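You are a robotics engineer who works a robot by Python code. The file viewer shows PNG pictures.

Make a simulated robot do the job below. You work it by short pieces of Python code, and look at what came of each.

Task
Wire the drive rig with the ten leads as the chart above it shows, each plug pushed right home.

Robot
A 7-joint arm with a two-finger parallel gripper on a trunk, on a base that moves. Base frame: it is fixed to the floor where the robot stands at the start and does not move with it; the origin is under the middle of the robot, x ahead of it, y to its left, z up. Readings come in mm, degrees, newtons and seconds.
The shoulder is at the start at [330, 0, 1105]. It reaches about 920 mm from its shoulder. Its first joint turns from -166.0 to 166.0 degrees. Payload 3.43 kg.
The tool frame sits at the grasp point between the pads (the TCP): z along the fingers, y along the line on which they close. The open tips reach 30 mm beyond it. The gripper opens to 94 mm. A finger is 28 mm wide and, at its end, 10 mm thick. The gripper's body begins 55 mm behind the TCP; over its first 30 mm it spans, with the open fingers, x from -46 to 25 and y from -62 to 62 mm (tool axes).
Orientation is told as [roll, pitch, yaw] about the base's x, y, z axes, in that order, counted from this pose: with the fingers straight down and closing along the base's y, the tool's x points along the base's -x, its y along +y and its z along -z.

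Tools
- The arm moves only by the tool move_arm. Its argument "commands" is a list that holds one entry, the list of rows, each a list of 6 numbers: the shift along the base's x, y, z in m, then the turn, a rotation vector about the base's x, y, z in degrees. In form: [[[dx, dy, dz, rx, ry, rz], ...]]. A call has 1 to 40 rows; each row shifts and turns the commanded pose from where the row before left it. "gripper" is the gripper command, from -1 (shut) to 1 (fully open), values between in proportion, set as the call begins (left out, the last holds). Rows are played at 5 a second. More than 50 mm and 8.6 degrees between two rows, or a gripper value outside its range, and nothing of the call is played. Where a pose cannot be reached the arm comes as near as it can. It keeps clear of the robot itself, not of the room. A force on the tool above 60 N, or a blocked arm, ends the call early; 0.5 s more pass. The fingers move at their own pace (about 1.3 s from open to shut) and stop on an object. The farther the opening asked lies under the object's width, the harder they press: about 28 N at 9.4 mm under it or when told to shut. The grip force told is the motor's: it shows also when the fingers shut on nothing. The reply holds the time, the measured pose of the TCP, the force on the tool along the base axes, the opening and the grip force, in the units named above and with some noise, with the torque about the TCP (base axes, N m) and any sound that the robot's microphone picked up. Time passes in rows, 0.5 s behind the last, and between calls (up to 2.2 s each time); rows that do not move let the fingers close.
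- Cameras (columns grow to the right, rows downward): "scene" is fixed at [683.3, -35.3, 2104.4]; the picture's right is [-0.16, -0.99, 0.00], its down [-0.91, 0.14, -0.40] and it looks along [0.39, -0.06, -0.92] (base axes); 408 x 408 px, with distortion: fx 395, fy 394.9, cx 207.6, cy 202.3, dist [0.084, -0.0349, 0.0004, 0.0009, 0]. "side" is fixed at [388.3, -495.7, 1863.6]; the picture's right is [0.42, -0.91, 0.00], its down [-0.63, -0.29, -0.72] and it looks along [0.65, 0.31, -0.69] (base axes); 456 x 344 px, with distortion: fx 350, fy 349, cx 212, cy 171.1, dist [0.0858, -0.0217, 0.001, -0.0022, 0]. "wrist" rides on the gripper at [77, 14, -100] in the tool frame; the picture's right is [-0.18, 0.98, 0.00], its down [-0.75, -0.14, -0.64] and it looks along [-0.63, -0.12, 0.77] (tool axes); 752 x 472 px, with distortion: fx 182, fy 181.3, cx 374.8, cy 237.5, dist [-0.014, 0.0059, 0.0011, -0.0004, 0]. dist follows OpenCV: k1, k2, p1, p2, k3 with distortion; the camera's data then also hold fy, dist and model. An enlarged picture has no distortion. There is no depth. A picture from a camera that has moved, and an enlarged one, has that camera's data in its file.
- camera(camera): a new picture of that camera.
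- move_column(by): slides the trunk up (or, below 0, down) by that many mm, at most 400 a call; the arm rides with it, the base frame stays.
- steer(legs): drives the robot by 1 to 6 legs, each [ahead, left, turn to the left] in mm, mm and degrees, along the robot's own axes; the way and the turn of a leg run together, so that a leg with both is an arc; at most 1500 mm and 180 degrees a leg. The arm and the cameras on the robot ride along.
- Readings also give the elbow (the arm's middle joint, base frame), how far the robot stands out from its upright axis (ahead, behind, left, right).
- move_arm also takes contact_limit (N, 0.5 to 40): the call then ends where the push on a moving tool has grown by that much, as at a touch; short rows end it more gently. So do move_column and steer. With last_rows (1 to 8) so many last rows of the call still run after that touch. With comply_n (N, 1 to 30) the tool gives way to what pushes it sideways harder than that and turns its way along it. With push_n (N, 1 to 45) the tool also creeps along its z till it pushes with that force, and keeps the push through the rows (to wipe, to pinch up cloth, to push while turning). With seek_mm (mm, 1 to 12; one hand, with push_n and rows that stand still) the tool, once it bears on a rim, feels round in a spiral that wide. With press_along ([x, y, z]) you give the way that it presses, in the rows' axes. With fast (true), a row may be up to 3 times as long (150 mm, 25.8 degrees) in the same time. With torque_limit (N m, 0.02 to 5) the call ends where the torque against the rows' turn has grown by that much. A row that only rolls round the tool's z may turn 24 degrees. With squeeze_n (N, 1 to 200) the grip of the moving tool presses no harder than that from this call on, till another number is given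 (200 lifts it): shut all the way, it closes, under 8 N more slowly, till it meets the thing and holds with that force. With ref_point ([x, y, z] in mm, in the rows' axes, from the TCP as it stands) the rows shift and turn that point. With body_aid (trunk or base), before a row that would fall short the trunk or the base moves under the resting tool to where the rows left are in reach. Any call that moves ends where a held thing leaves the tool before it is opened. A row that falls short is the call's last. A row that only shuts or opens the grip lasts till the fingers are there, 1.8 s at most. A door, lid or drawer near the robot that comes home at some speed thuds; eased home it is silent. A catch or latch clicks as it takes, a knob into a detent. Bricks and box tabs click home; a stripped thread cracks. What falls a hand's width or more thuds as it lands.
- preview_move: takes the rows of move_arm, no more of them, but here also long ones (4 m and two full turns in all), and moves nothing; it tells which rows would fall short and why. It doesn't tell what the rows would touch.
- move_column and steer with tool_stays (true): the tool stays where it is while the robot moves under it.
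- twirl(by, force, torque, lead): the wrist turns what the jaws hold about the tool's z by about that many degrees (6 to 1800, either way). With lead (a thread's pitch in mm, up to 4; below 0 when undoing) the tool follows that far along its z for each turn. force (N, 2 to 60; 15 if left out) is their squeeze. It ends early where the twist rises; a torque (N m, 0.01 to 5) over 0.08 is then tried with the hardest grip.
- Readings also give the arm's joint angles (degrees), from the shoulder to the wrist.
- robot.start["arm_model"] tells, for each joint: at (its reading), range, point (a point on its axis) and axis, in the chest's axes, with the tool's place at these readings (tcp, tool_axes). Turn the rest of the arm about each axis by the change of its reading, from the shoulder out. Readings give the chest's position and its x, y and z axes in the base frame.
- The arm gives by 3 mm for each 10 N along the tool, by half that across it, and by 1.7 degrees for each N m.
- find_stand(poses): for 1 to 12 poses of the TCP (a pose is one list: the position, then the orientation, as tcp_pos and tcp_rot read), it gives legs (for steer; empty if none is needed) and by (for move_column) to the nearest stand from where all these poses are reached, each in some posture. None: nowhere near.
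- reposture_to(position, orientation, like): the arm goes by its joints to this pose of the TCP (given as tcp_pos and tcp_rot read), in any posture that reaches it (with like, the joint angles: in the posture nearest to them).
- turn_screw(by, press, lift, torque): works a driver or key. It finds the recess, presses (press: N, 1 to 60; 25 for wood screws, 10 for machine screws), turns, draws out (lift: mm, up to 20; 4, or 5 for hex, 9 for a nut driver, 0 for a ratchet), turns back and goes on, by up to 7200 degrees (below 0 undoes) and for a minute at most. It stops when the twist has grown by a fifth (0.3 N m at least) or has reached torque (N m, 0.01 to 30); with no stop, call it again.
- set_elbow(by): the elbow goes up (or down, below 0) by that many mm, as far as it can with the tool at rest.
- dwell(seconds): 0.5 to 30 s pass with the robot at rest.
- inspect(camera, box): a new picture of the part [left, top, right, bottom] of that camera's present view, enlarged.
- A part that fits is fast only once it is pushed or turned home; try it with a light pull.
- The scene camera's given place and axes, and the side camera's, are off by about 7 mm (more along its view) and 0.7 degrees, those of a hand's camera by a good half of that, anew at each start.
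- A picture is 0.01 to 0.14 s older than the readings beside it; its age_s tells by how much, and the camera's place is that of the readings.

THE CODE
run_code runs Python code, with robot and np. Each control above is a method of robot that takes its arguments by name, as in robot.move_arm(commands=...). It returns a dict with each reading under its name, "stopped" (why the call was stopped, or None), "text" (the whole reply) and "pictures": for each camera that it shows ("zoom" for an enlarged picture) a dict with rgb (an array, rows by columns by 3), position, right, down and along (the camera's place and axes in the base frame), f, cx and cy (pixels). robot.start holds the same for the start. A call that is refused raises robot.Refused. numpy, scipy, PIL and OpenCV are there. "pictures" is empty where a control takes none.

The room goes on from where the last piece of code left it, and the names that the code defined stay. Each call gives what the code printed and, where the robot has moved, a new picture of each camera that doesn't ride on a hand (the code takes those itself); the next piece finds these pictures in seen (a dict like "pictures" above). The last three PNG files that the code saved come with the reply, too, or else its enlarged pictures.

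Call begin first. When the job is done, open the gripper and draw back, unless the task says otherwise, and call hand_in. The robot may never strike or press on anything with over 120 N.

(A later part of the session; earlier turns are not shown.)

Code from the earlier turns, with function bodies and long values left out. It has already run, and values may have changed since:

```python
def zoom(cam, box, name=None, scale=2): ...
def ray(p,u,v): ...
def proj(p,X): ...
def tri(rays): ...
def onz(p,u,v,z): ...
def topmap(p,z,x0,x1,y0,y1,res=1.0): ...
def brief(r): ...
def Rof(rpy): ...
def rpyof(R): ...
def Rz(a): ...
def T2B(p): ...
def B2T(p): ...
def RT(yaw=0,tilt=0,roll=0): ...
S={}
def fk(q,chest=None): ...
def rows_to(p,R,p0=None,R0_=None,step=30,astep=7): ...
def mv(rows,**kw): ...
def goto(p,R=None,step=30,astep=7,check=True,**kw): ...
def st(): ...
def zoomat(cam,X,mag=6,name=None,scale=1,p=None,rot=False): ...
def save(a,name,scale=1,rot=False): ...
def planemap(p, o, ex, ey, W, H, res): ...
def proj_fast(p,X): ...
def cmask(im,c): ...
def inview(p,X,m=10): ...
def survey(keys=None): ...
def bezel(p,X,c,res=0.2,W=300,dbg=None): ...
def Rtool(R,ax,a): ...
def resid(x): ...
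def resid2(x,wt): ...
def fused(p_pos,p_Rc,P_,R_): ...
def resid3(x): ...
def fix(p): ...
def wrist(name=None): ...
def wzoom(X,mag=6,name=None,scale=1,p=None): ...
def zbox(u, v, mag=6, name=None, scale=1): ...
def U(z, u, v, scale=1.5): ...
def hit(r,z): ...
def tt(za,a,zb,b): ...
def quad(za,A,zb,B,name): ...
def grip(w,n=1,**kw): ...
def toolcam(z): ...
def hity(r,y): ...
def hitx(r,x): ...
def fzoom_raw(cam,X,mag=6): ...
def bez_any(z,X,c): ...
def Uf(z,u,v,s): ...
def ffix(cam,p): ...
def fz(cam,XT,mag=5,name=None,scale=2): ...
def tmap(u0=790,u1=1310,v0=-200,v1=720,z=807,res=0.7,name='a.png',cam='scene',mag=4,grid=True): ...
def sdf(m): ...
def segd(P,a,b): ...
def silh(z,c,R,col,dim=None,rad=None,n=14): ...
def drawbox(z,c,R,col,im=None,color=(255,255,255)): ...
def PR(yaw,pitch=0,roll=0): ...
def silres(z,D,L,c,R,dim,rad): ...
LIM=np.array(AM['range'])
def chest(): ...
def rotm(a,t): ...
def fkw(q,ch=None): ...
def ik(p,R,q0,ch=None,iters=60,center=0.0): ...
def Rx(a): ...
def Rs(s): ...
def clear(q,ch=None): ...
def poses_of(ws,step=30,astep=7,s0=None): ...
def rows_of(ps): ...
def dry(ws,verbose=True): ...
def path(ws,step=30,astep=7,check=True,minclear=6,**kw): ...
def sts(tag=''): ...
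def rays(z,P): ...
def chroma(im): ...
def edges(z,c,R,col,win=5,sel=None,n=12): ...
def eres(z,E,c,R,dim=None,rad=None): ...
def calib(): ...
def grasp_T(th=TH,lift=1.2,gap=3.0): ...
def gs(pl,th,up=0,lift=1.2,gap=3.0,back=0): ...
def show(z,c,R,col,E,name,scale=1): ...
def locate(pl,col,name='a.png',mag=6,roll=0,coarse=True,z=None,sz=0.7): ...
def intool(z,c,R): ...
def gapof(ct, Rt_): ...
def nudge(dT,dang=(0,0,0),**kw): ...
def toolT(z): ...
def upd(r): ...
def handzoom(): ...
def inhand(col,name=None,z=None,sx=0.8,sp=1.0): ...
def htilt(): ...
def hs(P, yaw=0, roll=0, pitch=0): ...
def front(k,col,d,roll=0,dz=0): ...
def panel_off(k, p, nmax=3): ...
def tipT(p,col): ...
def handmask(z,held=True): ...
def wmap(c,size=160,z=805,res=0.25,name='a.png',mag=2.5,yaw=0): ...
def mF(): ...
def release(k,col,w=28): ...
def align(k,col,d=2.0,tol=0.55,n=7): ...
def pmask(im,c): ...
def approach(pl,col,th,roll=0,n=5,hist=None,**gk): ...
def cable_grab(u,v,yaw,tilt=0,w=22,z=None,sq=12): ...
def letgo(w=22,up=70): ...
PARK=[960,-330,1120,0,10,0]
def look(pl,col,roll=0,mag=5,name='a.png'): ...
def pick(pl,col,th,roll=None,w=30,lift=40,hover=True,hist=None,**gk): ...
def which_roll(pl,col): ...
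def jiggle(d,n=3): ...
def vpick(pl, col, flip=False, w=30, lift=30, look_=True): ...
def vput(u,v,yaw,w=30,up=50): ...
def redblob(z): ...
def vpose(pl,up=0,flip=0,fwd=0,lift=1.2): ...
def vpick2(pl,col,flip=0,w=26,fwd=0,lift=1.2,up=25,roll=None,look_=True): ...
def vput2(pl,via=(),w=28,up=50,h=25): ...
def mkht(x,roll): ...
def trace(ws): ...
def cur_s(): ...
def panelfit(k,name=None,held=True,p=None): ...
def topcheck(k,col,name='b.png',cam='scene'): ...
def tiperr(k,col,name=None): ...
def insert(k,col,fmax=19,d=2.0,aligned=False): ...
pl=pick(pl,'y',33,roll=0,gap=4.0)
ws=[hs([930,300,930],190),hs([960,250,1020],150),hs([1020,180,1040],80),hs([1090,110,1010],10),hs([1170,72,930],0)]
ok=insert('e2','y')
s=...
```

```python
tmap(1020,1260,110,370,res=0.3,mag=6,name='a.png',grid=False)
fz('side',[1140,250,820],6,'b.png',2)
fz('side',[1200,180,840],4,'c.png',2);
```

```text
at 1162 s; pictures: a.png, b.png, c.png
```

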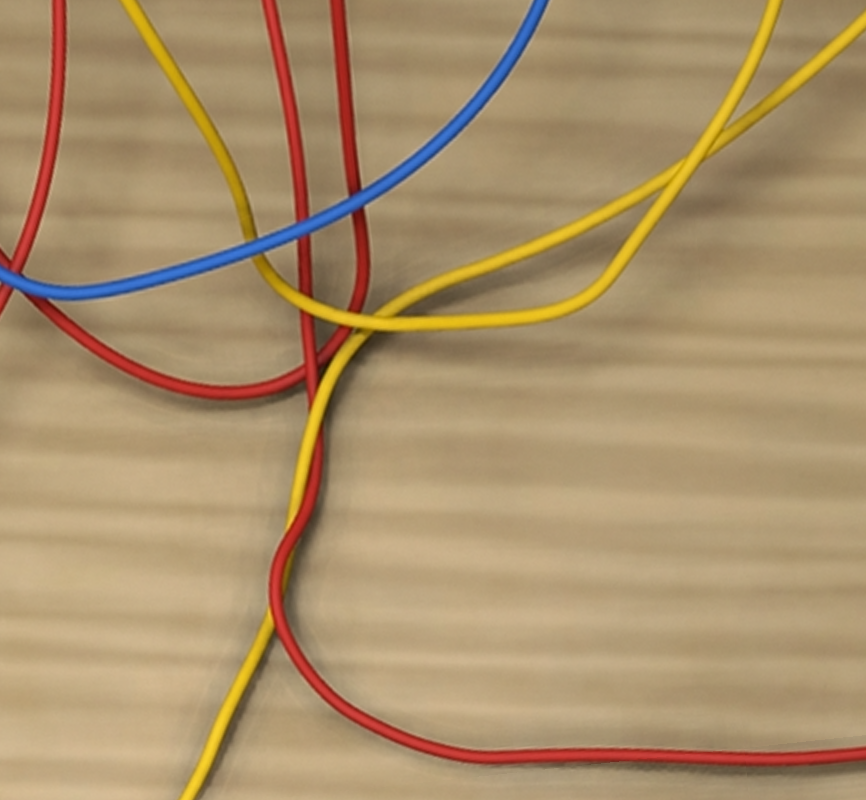

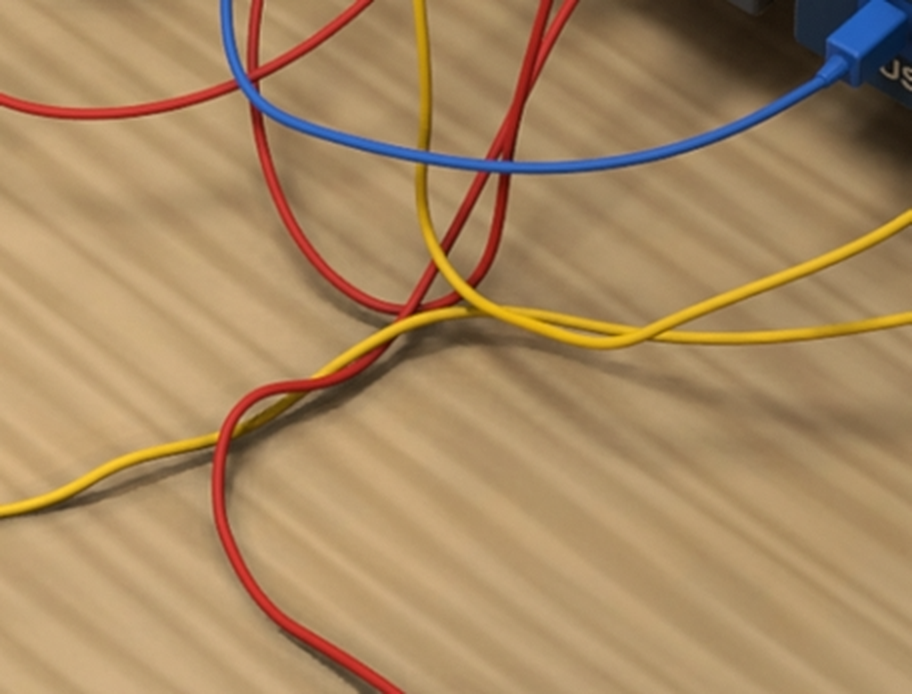

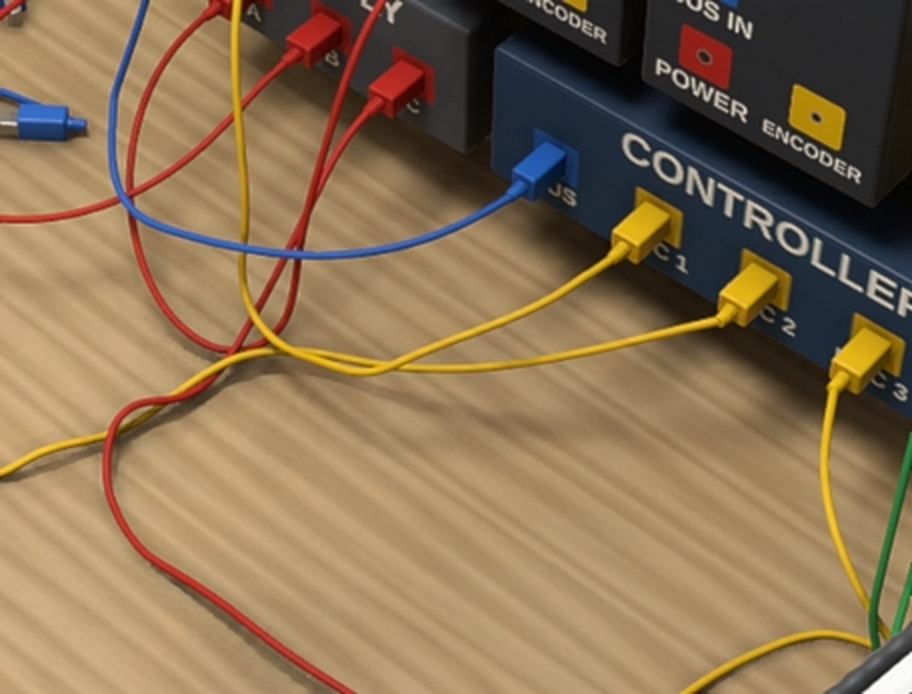

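```python
pl=np.array([954,339,237.]); print(LIM)
ws=[[1020,100,1080,90,10,0],[960,290,1000,200,20,0],gs(pl,33,100),gs(pl,33,0),gs(pl,33,40)]
trace(ws); dry(ws)
```

```text
[[-164.  164.]
 [ -66.  124.]
 [-147.  147.]
 [   2.  147.]
 [-164.  164.]
 [-115.  115.]
 [-172.  172.]]
[1020, 100, 1080, 90, 10, 0] [75, 95, -80, 131, 106, -85, -33] 0.0 (221.7, 'hand/rig')
[960, 290, 1000, 200, 20, 0] [40, 93, -93, 131, 109, -93, -109] 0.2 (189.9, 'hand/rig')
[964, 354, 934, 237, 33, 0] [16, 91, -106, 117, 106, -99, -137] 0.0 (151.6, 'hand/table')
[964, 354, 834, 237, 33, 0] [13, 83, -116, 110, 96, -93, -139] 0.0 (51.6, 'hand/table')
[964, 354, 874, 237, 33, 0] [14, 87, -112, 113, 100, -95, -138] 0.0 (71.6, 'hand/table')
dry: q [15, 86, -112, 113, 100, -96, -138] err 0.0 clear (51.6, 'hand/table') | every row is in reach
at 1162 s; pictures: scene, side
```

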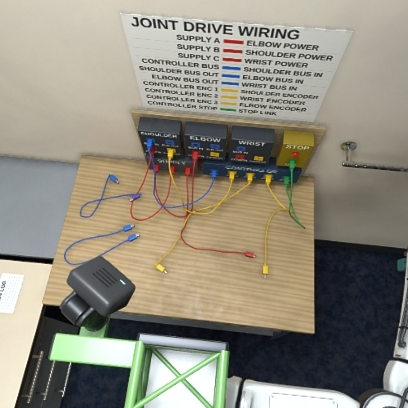

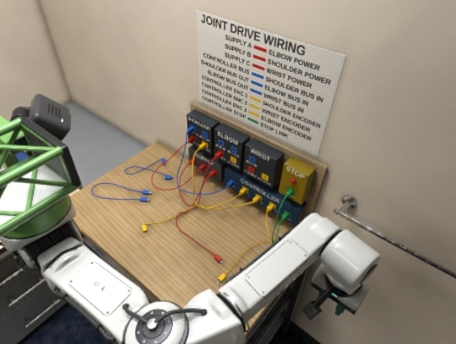

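```python
path(ws[:3])
pl=pick(pl,'y',33,roll=0,gap=4.0,w=28)
ws=[hs([940,290,900],205),hs([930,220,950],170),hs([950,150,1000],130)]
path(ws,step=16,astep=5,contact_limit=6); sts()
tmap(1000,1300,0,400,res=0.4,mag=5,name='c.png',grid=False); fz('side',[1120,200,850],3,'a.png',2);
```

```text
look [957.2  340.62 238.99 809.78] [0.18, 60.0, 0.057] -> [955.34 338.32]
look [957.63 341.02 239.06 808.73] [0.18, 59.0, 0.076] -> [955.93 338.9 ]
plug [957.63 341.43 239.15 808.55] [0.17, 60.0, 0.058] gap/lift/y [5.86, 10.21, -0.51] corr [-1.57 -1.44 -8.98] 0.0
plug [956.14 340.74 239.68 807.55] [0.14, 60.0, 0.056] gap/lift/y [4.41, 2.06, 0.84] corr [ 0.29 -0.87 -0.81] 0.3
closed s [964.6 354.7 835.4 238.9  33.5  -0.2] F [ 0.1 -0.8  0. ] w 14.8 28.2 q [13, 82, -116, 109, 95, -94, -141] clr (52.4, 'hand/table') t 1176.8
inhand [-0.76  0.2  34.7  33.48] d [ 0.08  0.2   0.32 -0.03] n 40 good 33 gap 4.5
 s [ 962.1  136.  1025.6  130.2   33.3    0.3] F [ 1.4  0.4 -0.5] w 14.8 27.9 q [73, 102, -96, 126, 130, -74, -86] clr (221.3, 'wrist/rig') t 1189.7
at 1191 s; pictures: scene, side, b.png, c.png, a.png
```

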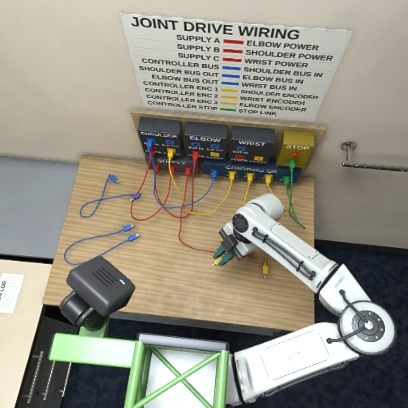

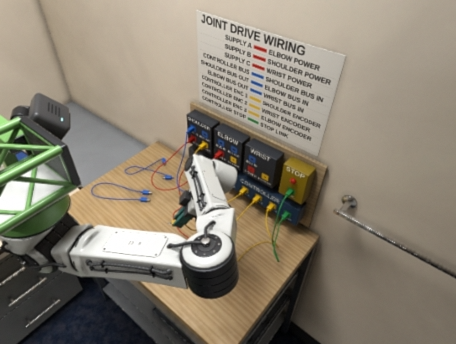

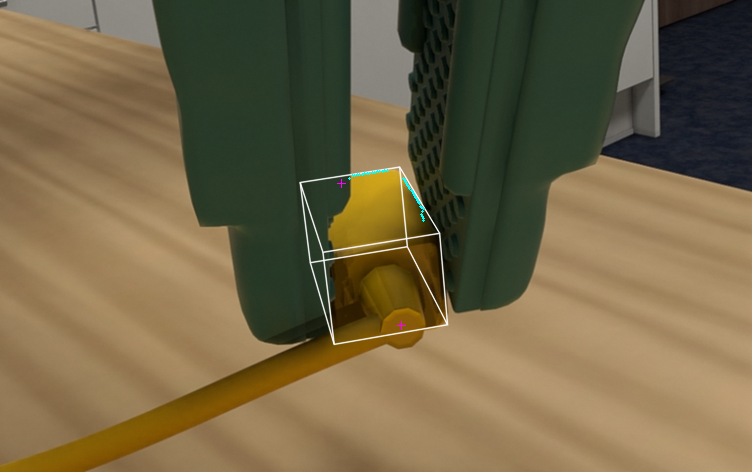

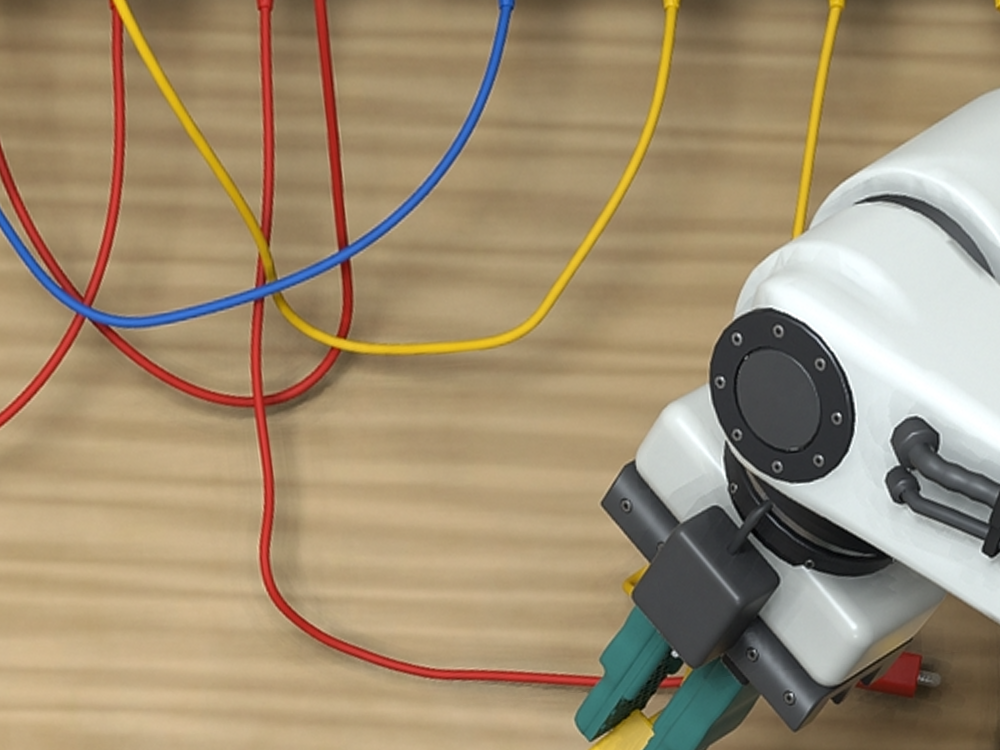

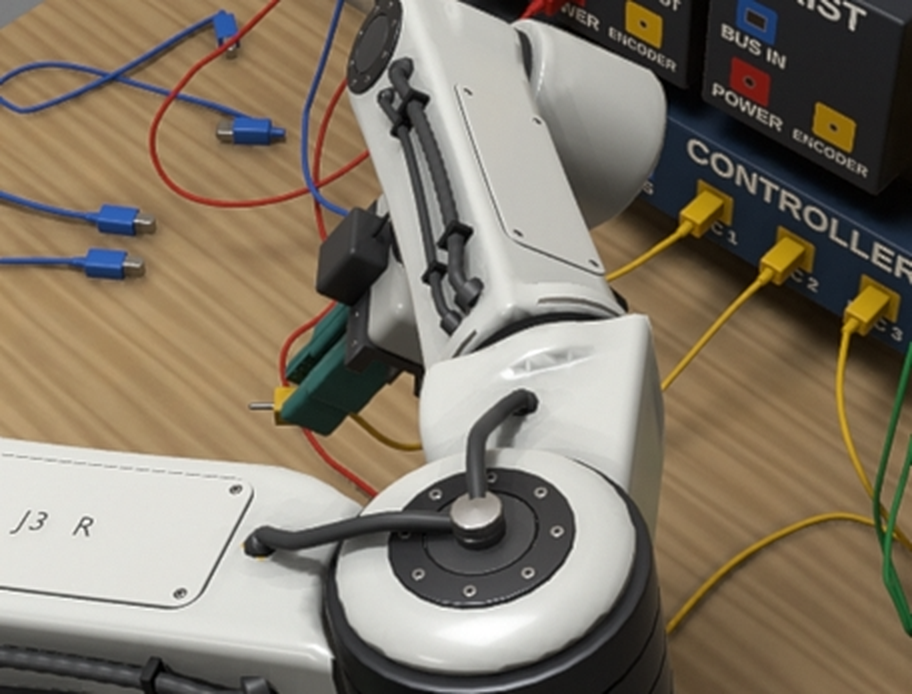

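```python
ws=[hs([1020,90,1030],70),hs([1100,60,1040],10),hs([1170,55,1020],0)]
dry(ws+[front('wr_enc','y',0)])
path(ws,step=20,astep=6); upd(robot.dwell(seconds=0.5)); sts()
S['ht']=inhand('y','c.png')
path([front('wr_enc','y',20)],step=12,contact_limit=6); upd(robot.dwell(seconds=0.5))
ok=insert('wr_enc','y'); print(ok)
if ok:
    release('wr_enc','y'); s=cur_s(); path([s+[-70,0,60,0,0,0],[1080,-50,1120,0,15,0],PARK]); tmap()
```

```text
dry: q [61, 83, -92, 107, 58, -68, 51] err 0.0 clear (41.0, 'hand/rig') | every row is in reach
 s [1151.    56.3 1052.6   -0.1   33.6   -0.1] F [-0.8 -0.   0.2] w 14.8 28.7 q [73, 100, -102, 127, 59, -57, 66] clr (135.8, 'hand/rig') t 1196.8
inhand [-0.16  0.17 34.63 31.74] d [ 0.6   0.17 -0.07 -1.74] n 52 good 35 gap 3.62
  tip err [-19.28  -1.52  -0.73] ang [-0.1  0.3 -0.2] camcorr [ 0.04 -0.38 -0.33] (149, 74, 66) F [-0.1  0.2 -0.2]
  tip err [-2.87 -0.18 -1.51] ang [-0.2  0.2 -0.2] camcorr [0.39 0.56 0.94] (127, 56, 58) F [ 0.2 -0.  -0.1]
  tip err [-2.56 -0.23 -0.67] ang [-0.2  0.2 -0.3] camcorr [-0.04 -0.02  0.27] (126, 62, 60) F [ 0.2 -0.2 -0. ]
  tip err [-3.1  -0.39  0.51] ang [-0.1  0.2 -0.3] camcorr [ 0.63 -0.36  0.11] (128, 64, 59) F [-0.2  0.4 -0.4]
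  tip err [-1.77 -0.36 -0.03] ang [-0.2  0.2 -0.3] camcorr [ 0.6  -0.17  0.43] (129, 61, 59) F [-0.  -0.5 -0.4]
  tip err [ 0.15 -0.43 -0.05] ang [-0.2  0.2 -0.3] camcorr [ 0.51 -0.44  0.17] (127, 62, 58) F [0.2 0.1 0.2]
  tip err [ 1.32 -0.53 -0.42] ang [-0.1  0.1 -0.3] camcorr [0.3  0.13 0.18] (126, 62, 59) F [-3.2 -0.2  0.9]
  tip err [ 4.15 -0.34  0.74] ang [ 0.   0.3 -0.2] camcorr [ 0.59 -0.02  0.79] (125, 53, 59) F [-7.4  0.5  2.2]
  tip err [ 5.93 -0.29  0.82] ang [-0.1  0.2 -0.3] camcorr [ 0.53 -0.09 -0.88] (122, 59, 58) F [-3.  -0.3  0.9]
  tip err [ 7.95 -0.31  0.79] ang [-0.2  0.  -0.2] camcorr [ 0.18 -0.2   0.42] (120, 54, 53) F [-5.  -0.8  0.8]
  tip err [ 9.16 -0.24  0.78] ang [-0.3  0.  -0.3] camcorr [ 0.06  0.71 -0.33] (121, 58, 56) F [-9.2 -0.8  3.4]
  tip err [10.3  -0.2   0.65] ang [-0.2 -0.4 -0.2] camcorr [ 0.09 -0.21  0.43] (119, 55, 58) F [-12.   -0.1   1.6]
  >> heard: snap
  tip err [13.41 -0.2   0.64] ang [-0.2 -0.5 -0.2] camcorr [0.88 0.86 0.01] (120, 55, 56) F [-9.8 -0.6 -0.5]
  tip err [14.01 -0.18  0.58] ang [-0.2 -0.5 -0.2] camcorr [-0.   -0.72  0.54] (115, 54, 53) F [-14.8  -0.3   1.8]
  tip err [14.13 -0.06  0.36] ang [-0.4 -0.8 -0.2] camcorr [ 0.73 -0.27  0.28] (117, 53, 51) F [-21.3  -1.1   2.8]
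snapped True depth 14.1 of 14.0
True
at 1227 s; pictures: scene, side, c.png, b.png, a.png
```

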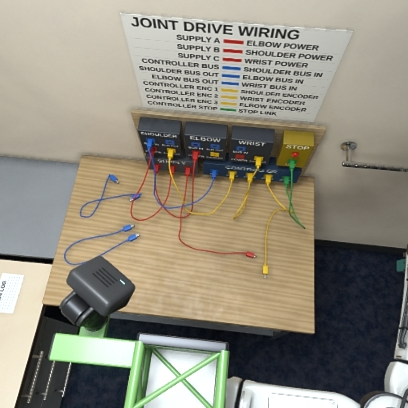

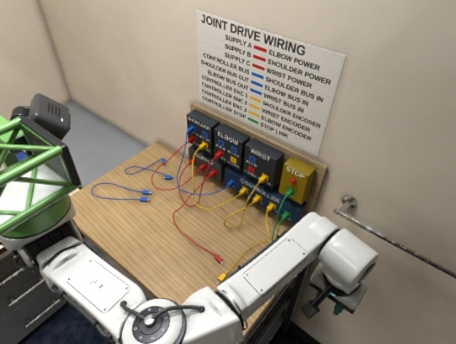

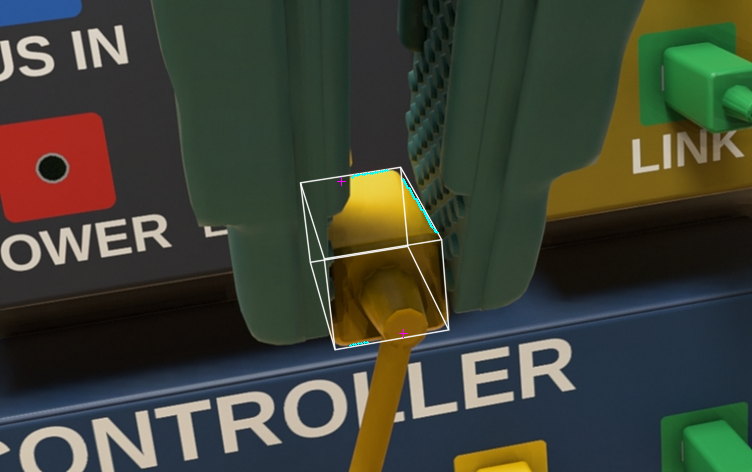

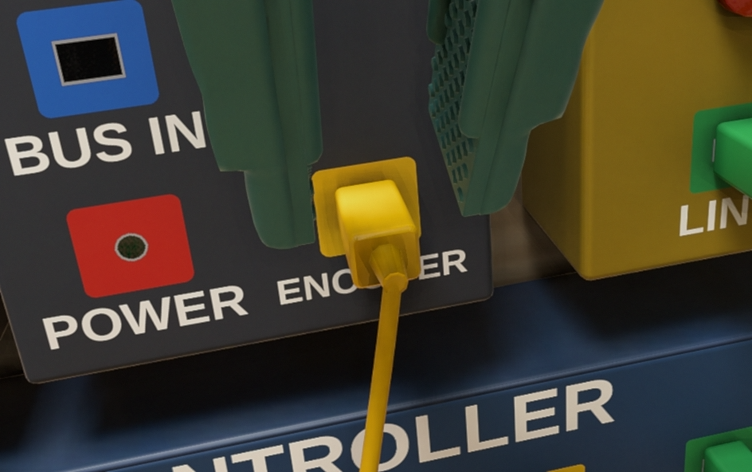

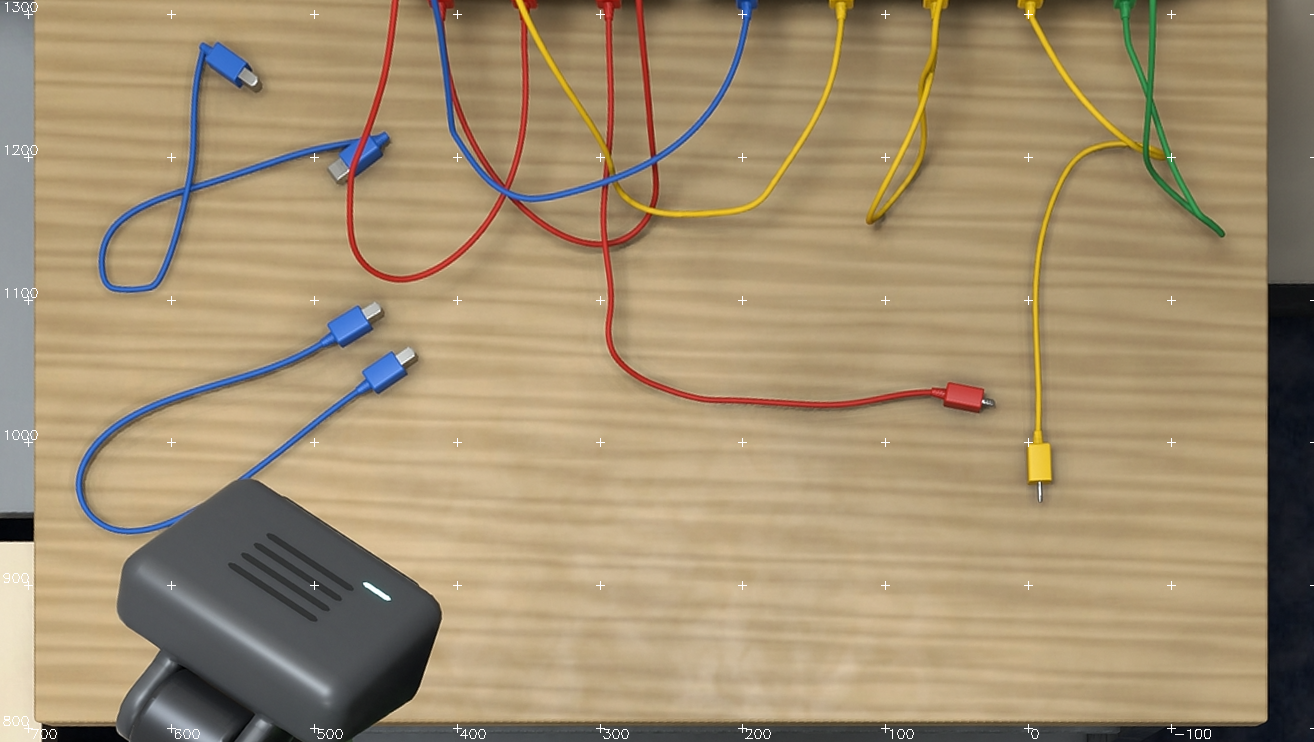

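```python
pl=np.array([1031,44.5,-97.])
ws=[[1020,-100,1050,-50,20,0],gs(pl,33,100),gs(pl,33,0),gs(pl,33,40)]
trace(ws); dry(ws)
```

```text
[1020, -100, 1050, -50, 20, 0] [91, 95, -94, 130, 72, -84, 91] 0.0 (218.6, 'hand/button')
[1033, 62, 934, -97, 33, 0] [57, 89, -112, 127, 70, -106, 170] 0.0 (151.6, 'hand/table')
[1033, 62, 834, -97, 33, 0] [57, 75, -119, 118, 54, -106, 167] 0.0 (51.6, 'hand/table')
[1033, 62, 874, -97, 33, 0] [58, 77, -114, 122, 58, -109, 167] 0.0 (71.6, 'hand/table')
dry: q [58, 79, -115, 122, 59, -108, 167] err 0.0 clear (51.6, 'hand/table') | every row is in reach
at 1227 s; pictures: scene, side
```

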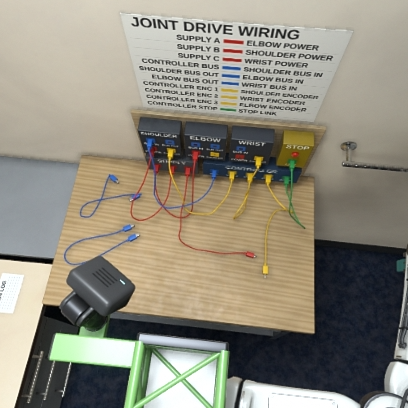

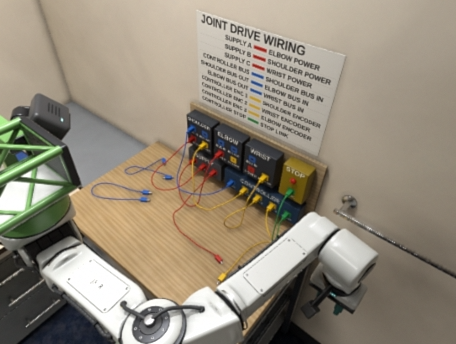

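```python
path([ws[0],gs(pl,33,80)]); sts()
pl=pick(pl,'r',33,roll=0,gap=4.0,w=30)
ws=[hs([1030,50,920],-80),hs([1060,80,1010],-35),hs([1110,115,1040],0),hs([1175,115,1020],0)]
trace(ws+[front('wr_pw','r',0)])
```

```text
s [1034.3   62.9  914.   -97.2   32.8   -0.3] F [ 0.8  0.2 -0.5] w 27.8 0.1 q [56, 89, -114, 126, 69, -104, 170] clr (131.0, 'hand/table') t 1231.2
look [1029.31   31.87 -101.25  796.99] [0.54, 60.0, 0.084] -> [1031.85   41.72]
Traceback (most recent call last):
  File "code134", line 2, in <module>
    pl=pick(pl,'r',33,roll=0,gap=4.0,w=30)
  File "code73", line 15, in pick
    pl,wt=look(pl,col,roll); hist.append((pl[:3].copy(),wt))
          ~~~~^^^^^^^^^^^^^
  File "code72", line 6, in look
    if sc[0]>0.45 or sc[1]<28: raise RuntimeError('poor fit')
                               ^^^^^^^^^^^^^^^^^^^^^^^^^^^^^^
RuntimeError: poor fit
at 1233 s; pictures: scene, side, a.png
```

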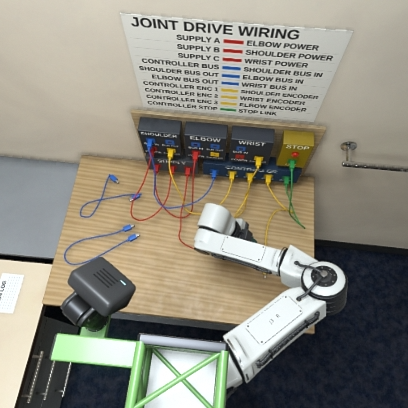

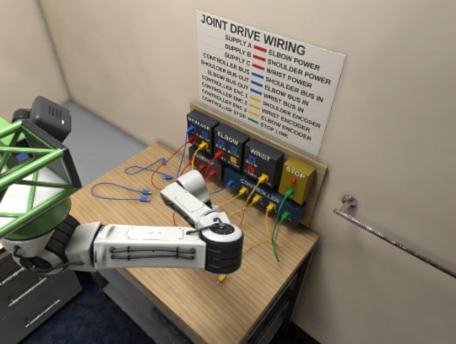

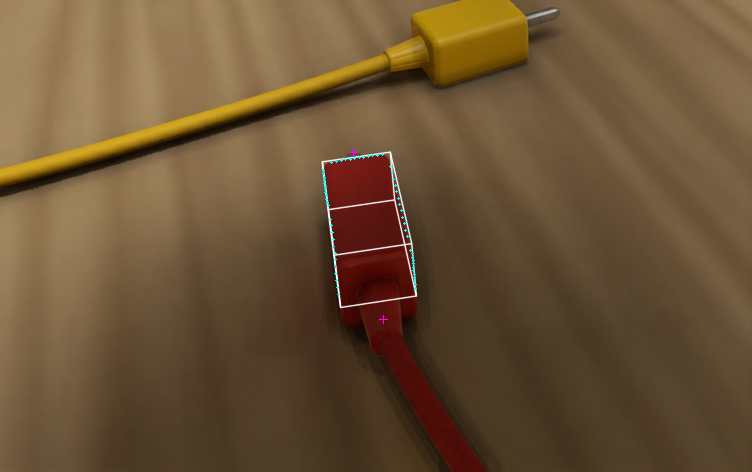

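```python
print(which_roll(pl,'r'))
print(look(pl,'r',90))
```

```text
rolls [(np.float64(1.0127280926911235), 0.54, 60, 0, array([1029.51,   32.28, -100.89,  797.36])), (np.float64(0.22498130523694362), 0.1, 61, 90, array([1033.33,   47.25, -100.66,  809.62]))]
(90, array([1033.33,   47.25, -100.66,  809.62]))
look [1033.26   46.98 -100.68  809.38] [0.1, 61.0, 0.059] -> [1032.89   45.54]
(array([1032.89,   45.54, -100.68,  807.9 ]), np.float64(0.49864218863463644))
at 1233 s; pictures: a.png
```

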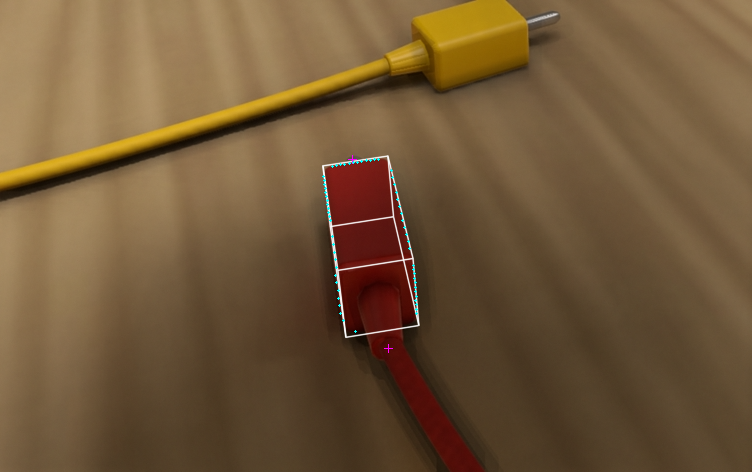

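```python
pl=np.array([1032.9,45.5,-100.6])
pl=pick(pl,'r',33,roll=90,gap=4.0,w=28)
ws=[hs([1030,50,920],-80),hs([1060,80,1010],-35),hs([1110,115,1040],0),hs([1175,115,1020],0)]
trace(ws+[front('wr_pw','r',0)])
```

```text
look [1031.61   45.63 -101.13  807.17] [0.28, 61.0, 0.139] -> [1031.85   46.35]
look [1032.01   43.91 -101.19  806.64] [0.29, 61.0, 0.11] -> [1032.59   45.7 ]
plug [1032.59   49.63 -107.21  809.44] [0.4, 48.0, 0.059] gap/lift/y [4.73, 5.85, -3.55] corr [-3.14  0.17 -5.53] -1.3
plug [1032.67   48.84 -106.94  809.75] [0.4, 47.0, 0.083] gap/lift/y [2.79, -0.0, 0.7] corr [1.2  0.84 0.32] -0.8
plug [1032.29   49.05 -107.93  809.26] [0.4, 44.0, 0.075] gap/lift/y [3.8, 0.9, -0.35] corr [ 0.07  0.15 -0.59] -1.1
closed s [1035.2   64.5  834.6 -103.    33.2    0.2] F [-0.5 -0.2  0.6] w 12.9 28.3 q [55, 77, -118, 117, 61, -105, 172] clr (52.2, 'hand/table') t 1240.8
inhand [-1.47  0.19 32.8  32.62] d [-0.43  0.19 -0.21 -0.5 ] n 35 good 29 gap 3.91
[1027, 69, 947, -80, 33, 0] [60, 89, -113, 135, 60, -105, 157] 0.0 (111.1, 'hand/table')
[1044, 91, 1037, -35, 33, 0] [70, 97, -104, 146, 52, -90, 115] 0.0 (176.2, 'hand/table')
[1091, 115, 1067, 0, 33, 0] [74, 92, -95, 140, 57, -73, 73] 0.0 (197.1, 'hand/rig')
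[1156, 115, 1047, 0, 33, 0] [66, 90, -96, 128, 56, -71, 68] 0.0 (130.3, 'hand/rig')
[1251, 115, 1031, 0, 33, 0] [55, 87, -96, 108, 58, -67, 60] 0.0 (34.6, 'hand/rig')
at 1242 s; pictures: scene, side, a.png, b.png
```

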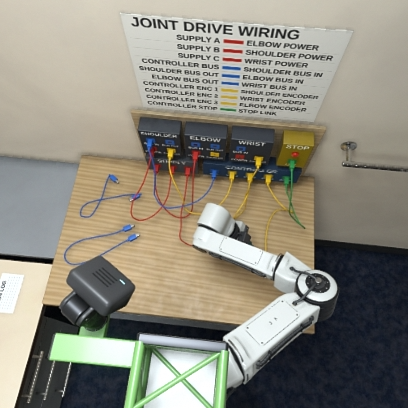

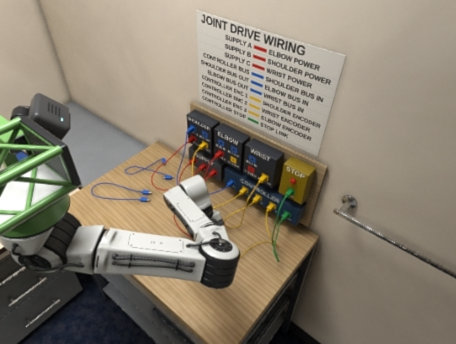

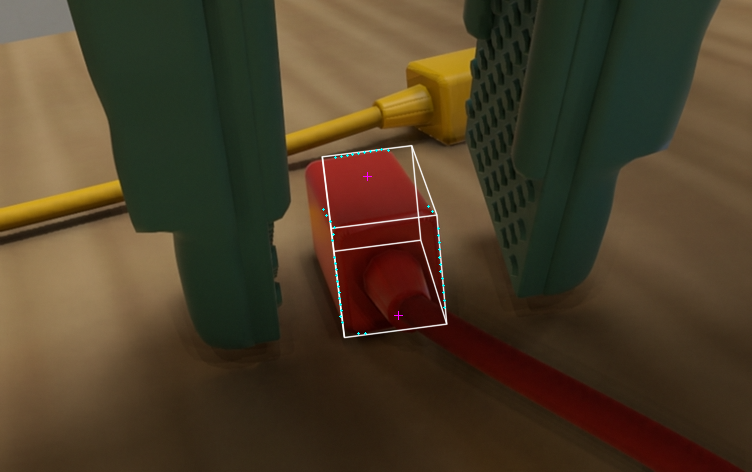

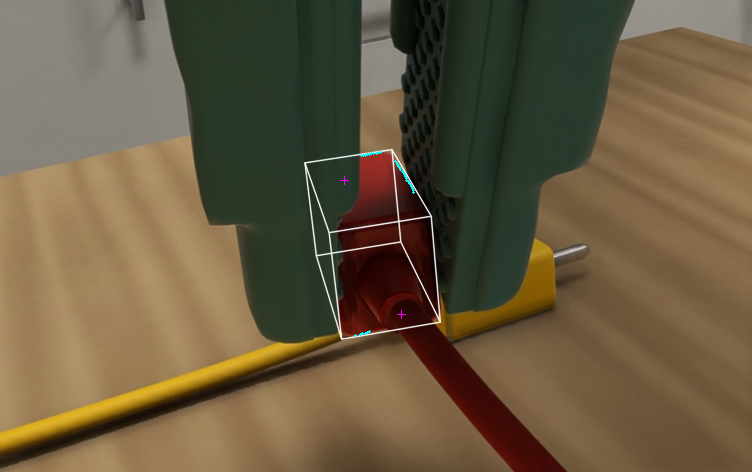

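```python
ws=[hs([1040,50,920],-80),hs([1080,80,1020],-35),hs([1120,115,1050],0),hs([1175,115,1030],0)]
path(ws,step=20,astep=6); upd(robot.dwell(seconds=0.5)); sts()
S['ht']=inhand('r','c.png')
path([front('wr_pw','r',20)],step=12,contact_limit=6); upd(robot.dwell(seconds=0.5))
ok=insert('wr_pw','r'); print(ok)
if ok:
    release('wr_pw','r'); s=cur_s(); path([s+[-70,0,60,0,0,0],[1080,-50,1120,0,15,0],PARK]); tmap()
```

```text
s [1159.2  115.1 1055.1   -0.    32.4   -0. ] F [-0.1 -0.3 -0.4] w 12.9 27.6 q [66, 101, -102, 128, 59, -61, 74] clr (128.9, 'hand/rig') t 1247.6
inhand [-1.59  0.13 32.83 32.41] d [-0.12  0.13  0.03 -0.22] n 48 good 39 gap 3.99
  tip err [-20.92   1.82   0.86] ang [-0.1 -0.  90. ] camcorr [0.31 0.25 0.22] (115, 48, 59) F [-0.3 -0.1 -0.1]
  tip err [-3.23 -0.83  0.48] ang [-0.1 -0.1 90. ] camcorr [ 1.04 -0.07  0.16] (111, 32, 59) F [ 0.2 -0.  -0.4]
  tip err [-3.43 -0.02  0.02] ang [-0.1 -0.  89.9] camcorr [ 0.03 -0.71  0.22] (110, 49, 58) F [0.1 0.1 0. ]
  tip err [-0.07 -0.27 -0.04] ang [-0.1 -0.  89.9] camcorr [-0.26  0.21  0.05] (111, 51, 60) F [ 0.4 -0.  -0.1]
  tip err [1.53 0.27 0.53] ang [-0.1  0.  89.8] camcorr [0.37 0.76 0.41] (112, 48, 50) F [-2.1  0.4  3. ]
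  tip err [3.59 0.23 0.6 ] ang [-0.2 -0.3 89.9] camcorr [-0.22  0.17  0.93] (109, 45, 59) F [-4.7 -0.4  2.1]
  tip err [4.26 0.15 0.57] ang [-0.1 -0.3 90. ] camcorr [ 0.83  0.22 -0.07] (114, 52, 60) F [-7.3  0.3  1.8]
  tip err [5.84 0.16 0.58] ang [-0.1 -0.6 89.9] camcorr [0.18 0.35 0.72] (114, 48, 60) F [-12.2  -0.1   2.4]
  >> heard: snap
  tip err [8.61 0.11 0.56] ang [-0.  -0.4 89.9] camcorr [-0.4   0.56  0.04] (110, 54, 55) F [-9.   0.   1.8]
  tip err [9.47 0.17 0.54] ang [ 0.  -0.7 90. ] camcorr [-0.49 -0.16  0.56] (110, 54, 56) F [-13.3   1.2   0.8]
  tip err [9.53 0.09 0.48] ang [ 0.  -0.9 90. ] camcorr [-0.28 -0.18  0.69] (110, 52, 57) F [-18.1   1.4   1. ]
  tip err [9.71 0.18 0.39] ang [-0.1 -1.2 90. ] camcorr [ 0.24 -0.24  0.81] (113, 49, 58) F [-24.1   1.2   1.8]
snapped True depth 9.7 of 9.5
True
at 1276 s; pictures: scene, side, c.png, b.png, a.png
```

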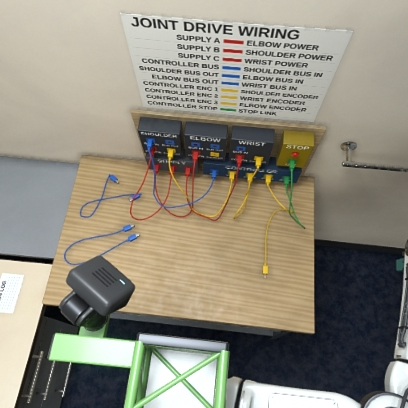

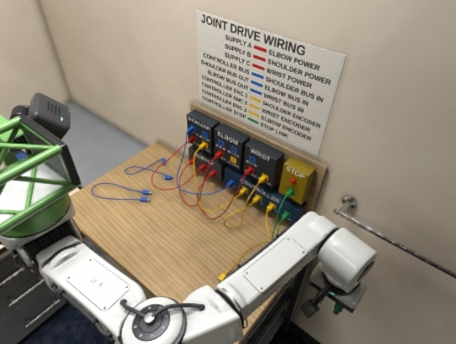

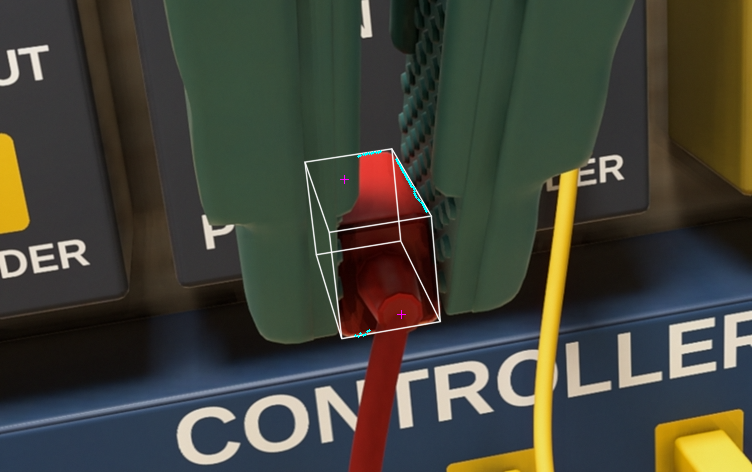

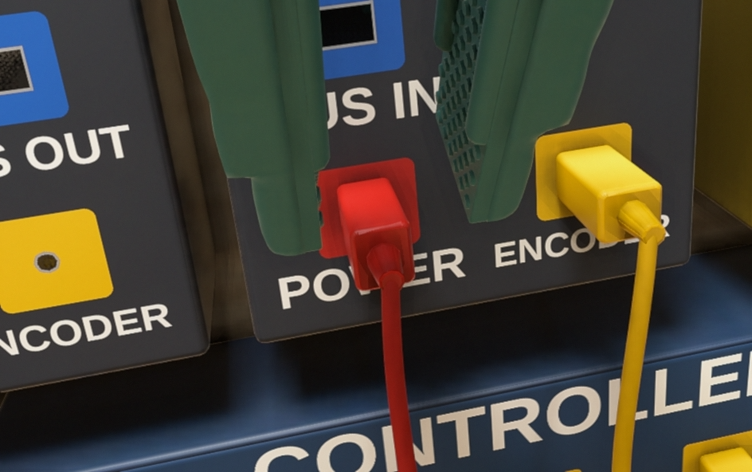

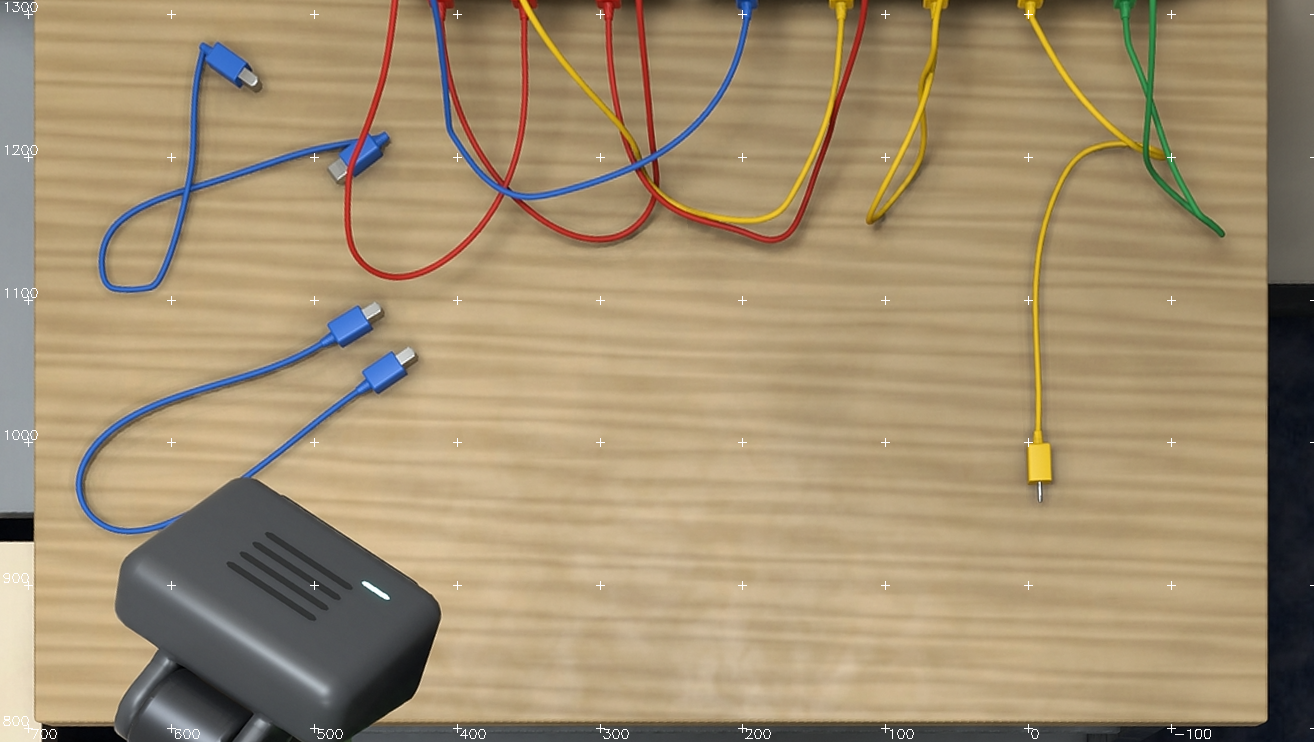

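```python
pl=np.array([985.5,-8,181.])
ws=[[1000,-100,1050,90,20,0],gs(pl,33,100),gs(pl,33,0),gs(pl,33,40)]
trace(ws); dry(ws)
path(ws[:2]); pl=pick(pl,'y',33,roll=0,gap=4.0,w=28)
ws=[hs([960,0,900],175),hs([950,40,990],140),hs([1010,110,1040],70),hs([1100,180,1060],10),hs([1175,196,1030],0)]
trace(ws+[front('el_enc','y',0)])
```

```text
[1000, -100, 1050, 90, 20, 0] [91, 88, -82, 109, 110, -91, -70] 0.0 (228.9, 'hand/button')
[1004, -8, 934, 181, 33, 0] [66, 90, -105, 104, 106, -102, -142] 0.0 (115.2, 'wrist/button')
[1004, -8, 834, 181, 33, 0] [63, 81, -113, 97, 97, -95, -145] 0.0 (51.6, 'hand/table')
[1004, -8, 874, 181, 33, 0] [64, 85, -110, 101, 101, -97, -144] 0.0 (71.6, 'hand/table')
dry: q [64, 85, -110, 101, 101, -98, -144] err 0.0 clear (51.6, 'hand/table') | every row is in reach
look [987.89  -6.62 181.96 807.77] [0.12, 62.0, 0.025] -> [986.98  -6.5 ]
look [989.64  -7.09 182.02 807.94] [0.16, 61.0, 0.079] -> [988.09  -6.95]
plug [988.1   -8.23 182.39 808.22] [0.14, 63.0, 0.056] gap/lift/y [4.88, 7.16, -1.63] corr [-0.92  1.65 -5.99] 0.0
plug [987.57  -8.03 182.28 807.84] [0.15, 61.0, 0.055] gap/lift/y [5.16, 2.23, -0.55] corr [-1.14  0.56 -1.05] 0.1
plug [987.39  -7.32 182.51 808.02] [0.15, 62.0, 0.038] gap/lift/y [5.77, 0.97, 0.25] corr [-1.71 -0.23  0.21] 0.1
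plug [988.08  -8.78 182.37 807.36] [0.17, 61.0, 0.039] gap/lift/y [4.72, 1.6, 0.1] corr [-0.69 -0.03 -0.42] 0.1
closed s [1005.5   -7.4  833.   182.1   32.8   -0. ] F [0.6 0.3 0.8] w 14.5 27.5 q [62, 81, -113, 98, 97, -96, -146] clr (52.7, 'hand/table') t 1290.5
inhand [-1.72  0.12 33.66 31.41] d [-0.12  0.12 -0.42 -1.31] n 37 good 26 gap 4.38
[979, -2, 928, 175, 31, 0] [70, 90, -105, 110, 106, -98, -135] 0.0 (120.9, 'hand/table')
[965, 28, 1018, 140, 31, 0] [79, 96, -94, 117, 124, -92, -104] 0.0 (149.1, 'wrist/button')
[1004, 92, 1068, 70, 31, 0] [89, 88, -83, 136, 107, -68, -25] 0.0 (211.3, 'hand/button')
[1081, 177, 1088, 10, 31, 0] [68, 90, -88, 143, 63, -78, 68] 0.0 (207.5, 'hand/rig')
[1156, 196, 1058, 0, 31, 0] [56, 88, -93, 129, 56, -81, 76] 0.0 (130.1, 'hand/rig')
[1247, 195, 1032, 0, 31, 0] [47, 86, -94, 109, 56, -74, 67] 0.0 (37.6, 'hand/rig')
at 1292 s; pictures: scene, side, a.png, b.png
```

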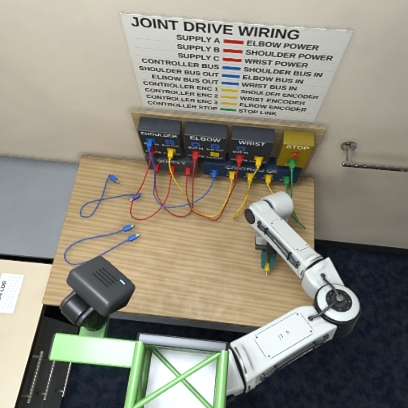

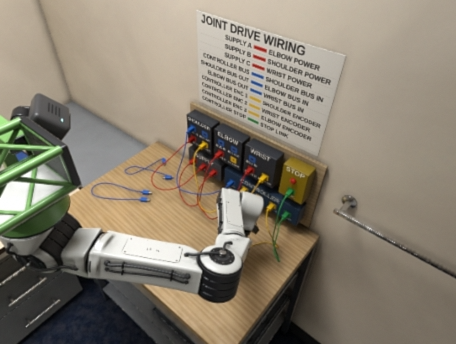

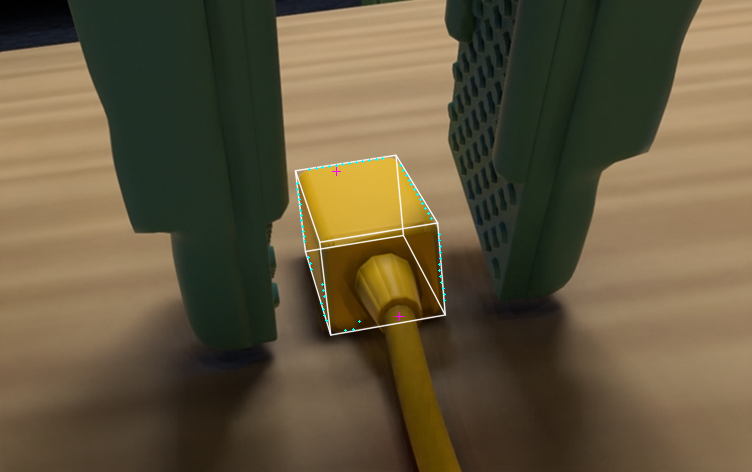

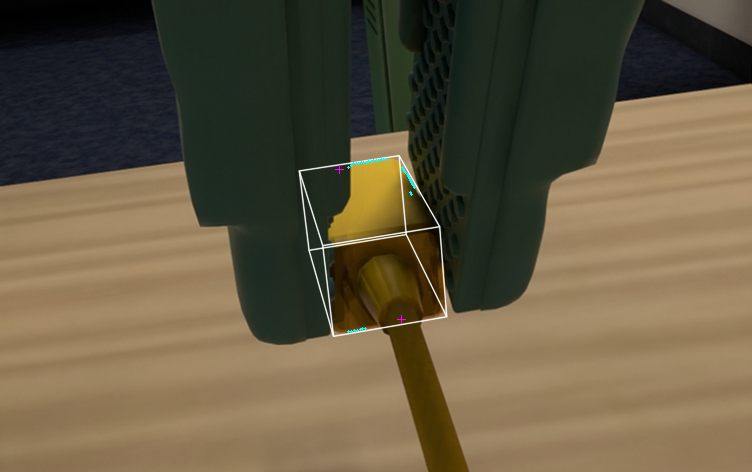

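```python
path(ws,step=20,astep=6,contact_limit=6); upd(robot.dwell(seconds=0.5)); sts()
assert not S['r']['stopped'] and np.linalg.norm(cur_s()[:3]-ws[-1][:3])<8
S['ht']=inhand('y','c.png')
path([front('el_enc','y',20)],step=12,contact_limit=6); upd(robot.dwell(seconds=0.5))
ok=insert('el_enc','y'); print(ok)
if ok:
    release('el_enc','y'); s=cur_s(); path([s+[-70,0,60,0,0,0],[1080,-50,1120,0,15,0],PARK]); tmap()
```

```text
s [1155.5  194.4 1055.6    0.2   31.3    0.2] F [-0.4  0.8 -0.5] w 14.5 28.1 q [56, 102, -102, 129, 60, -66, 84] clr (130.1, 'hand/rig') t 1310.9
inhand [-1.47  0.15 33.7  30.6 ] d [ 0.25  0.15  0.04 -0.81] n 51 good 37 gap 4.05
  tip err [-18.61   0.53   1.88] ang [0.1 0.2 0.1] camcorr [-0.18  0.34 -0.09] (118, 48, 53) F [ 0.3 -0.3 -0.2]
  tip err [-4.97  1.68  0.25] ang [0.1 0.2 0. ] camcorr [ 0.27 -0.16 -0.55] (100, 43, 47) F [ 0.4 -0.1 -0.5]
  tip err [-2.37 -0.45  0.77] ang [0.1 0.2 0.1] camcorr [0.25 0.57 0.02] (114, 43, 54) F [-0.1 -0.4 -0.2]
  tip err [-2.47 -0.45  0.71] ang [0.1 0.2 0.1] camcorr [0.26 0.53 0.07] (115, 43, 52) F [0.5 0.1 0.2]
  tip err [-2.35  0.77 -0.86] ang [0.1 0.1 0.1] camcorr [ 0.51 -0.27  0.84] (95, 32, 44) F [-0.1 -0.2 -0.2]
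  tip err [-2.02 -0.46 -0.23] ang [0.1 0.2 0.1] camcorr [-0.31 -0.5   0.1 ] (103, 36, 46) F [ 0.   0.2 -0.1]
  tip err [ 0.9   0.28 -0.14] ang [0.1 0.2 0.1] camcorr [ 0.29 -0.31  0.5 ] (95, 26, 50) F [ 0.2 -0.1 -0.1]
  tip err [ 2.46 -0.22  1.17] ang [0.  0.3 0. ] camcorr [ 0.81  0.76 -0.  ] (102, 41, 45) F [-0.8 -0.6  0.1]
  tip err [ 4.75 -0.22  1.11] ang [-0.2  0.   0. ] camcorr [0.57 0.63 0.03] (103, 33, 47) F [-4.2 -1.5  1.6]
  tip err [ 7.24 -0.15  1.11] ang [-0.2  0.2  0. ] camcorr [-0.84  0.06  0.02] (94, 41, 46) F [-3.9 -1.   2.8]
  tip err [ 7.7  -0.14  1.12] ang [-0.2 -0.3  0. ] camcorr [ 0.74  0.12 -0.17] (95, 43, 28) F [-5.9 -0.8  1.5]
  tip err [ 9.22 -0.32  0.99] ang [-0.3 -0.2  0. ] camcorr [0.58 0.48 0.18] (96, 27, 46) F [-8.7 -2.2  3.4]
  tip err [11.33 -0.08  1.02] ang [-0.3 -0.6 -0.1] camcorr [-0.12  0.08  0.09] (93, 42, 45) F [-12.   -1.7  -0.3]
  >> heard: snap
  tip err [13.59 -0.08  0.89] ang [-0.1 -0.6  0. ] camcorr [0.52 1.41 1.17] (92, 37, 38) F [-11.   -0.5  -0.2]
  tip err [13.8  -0.04  0.82] ang [-0.2 -0.9 -0. ] camcorr [1.19 0.45 0.28] (91, 39, 38) F [-17.5  -1.5   0.6]
  tip err [13.84  0.06  0.61] ang [-0.1 -1.1 -0.1] camcorr [0.72 0.35 0.74] (92, 32, 41) F [-23.7  -2.1   3.2]
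snapped True depth 13.8 of 14.0
True
at 1344 s; pictures: scene, side, c.png, b.png, a.png
```

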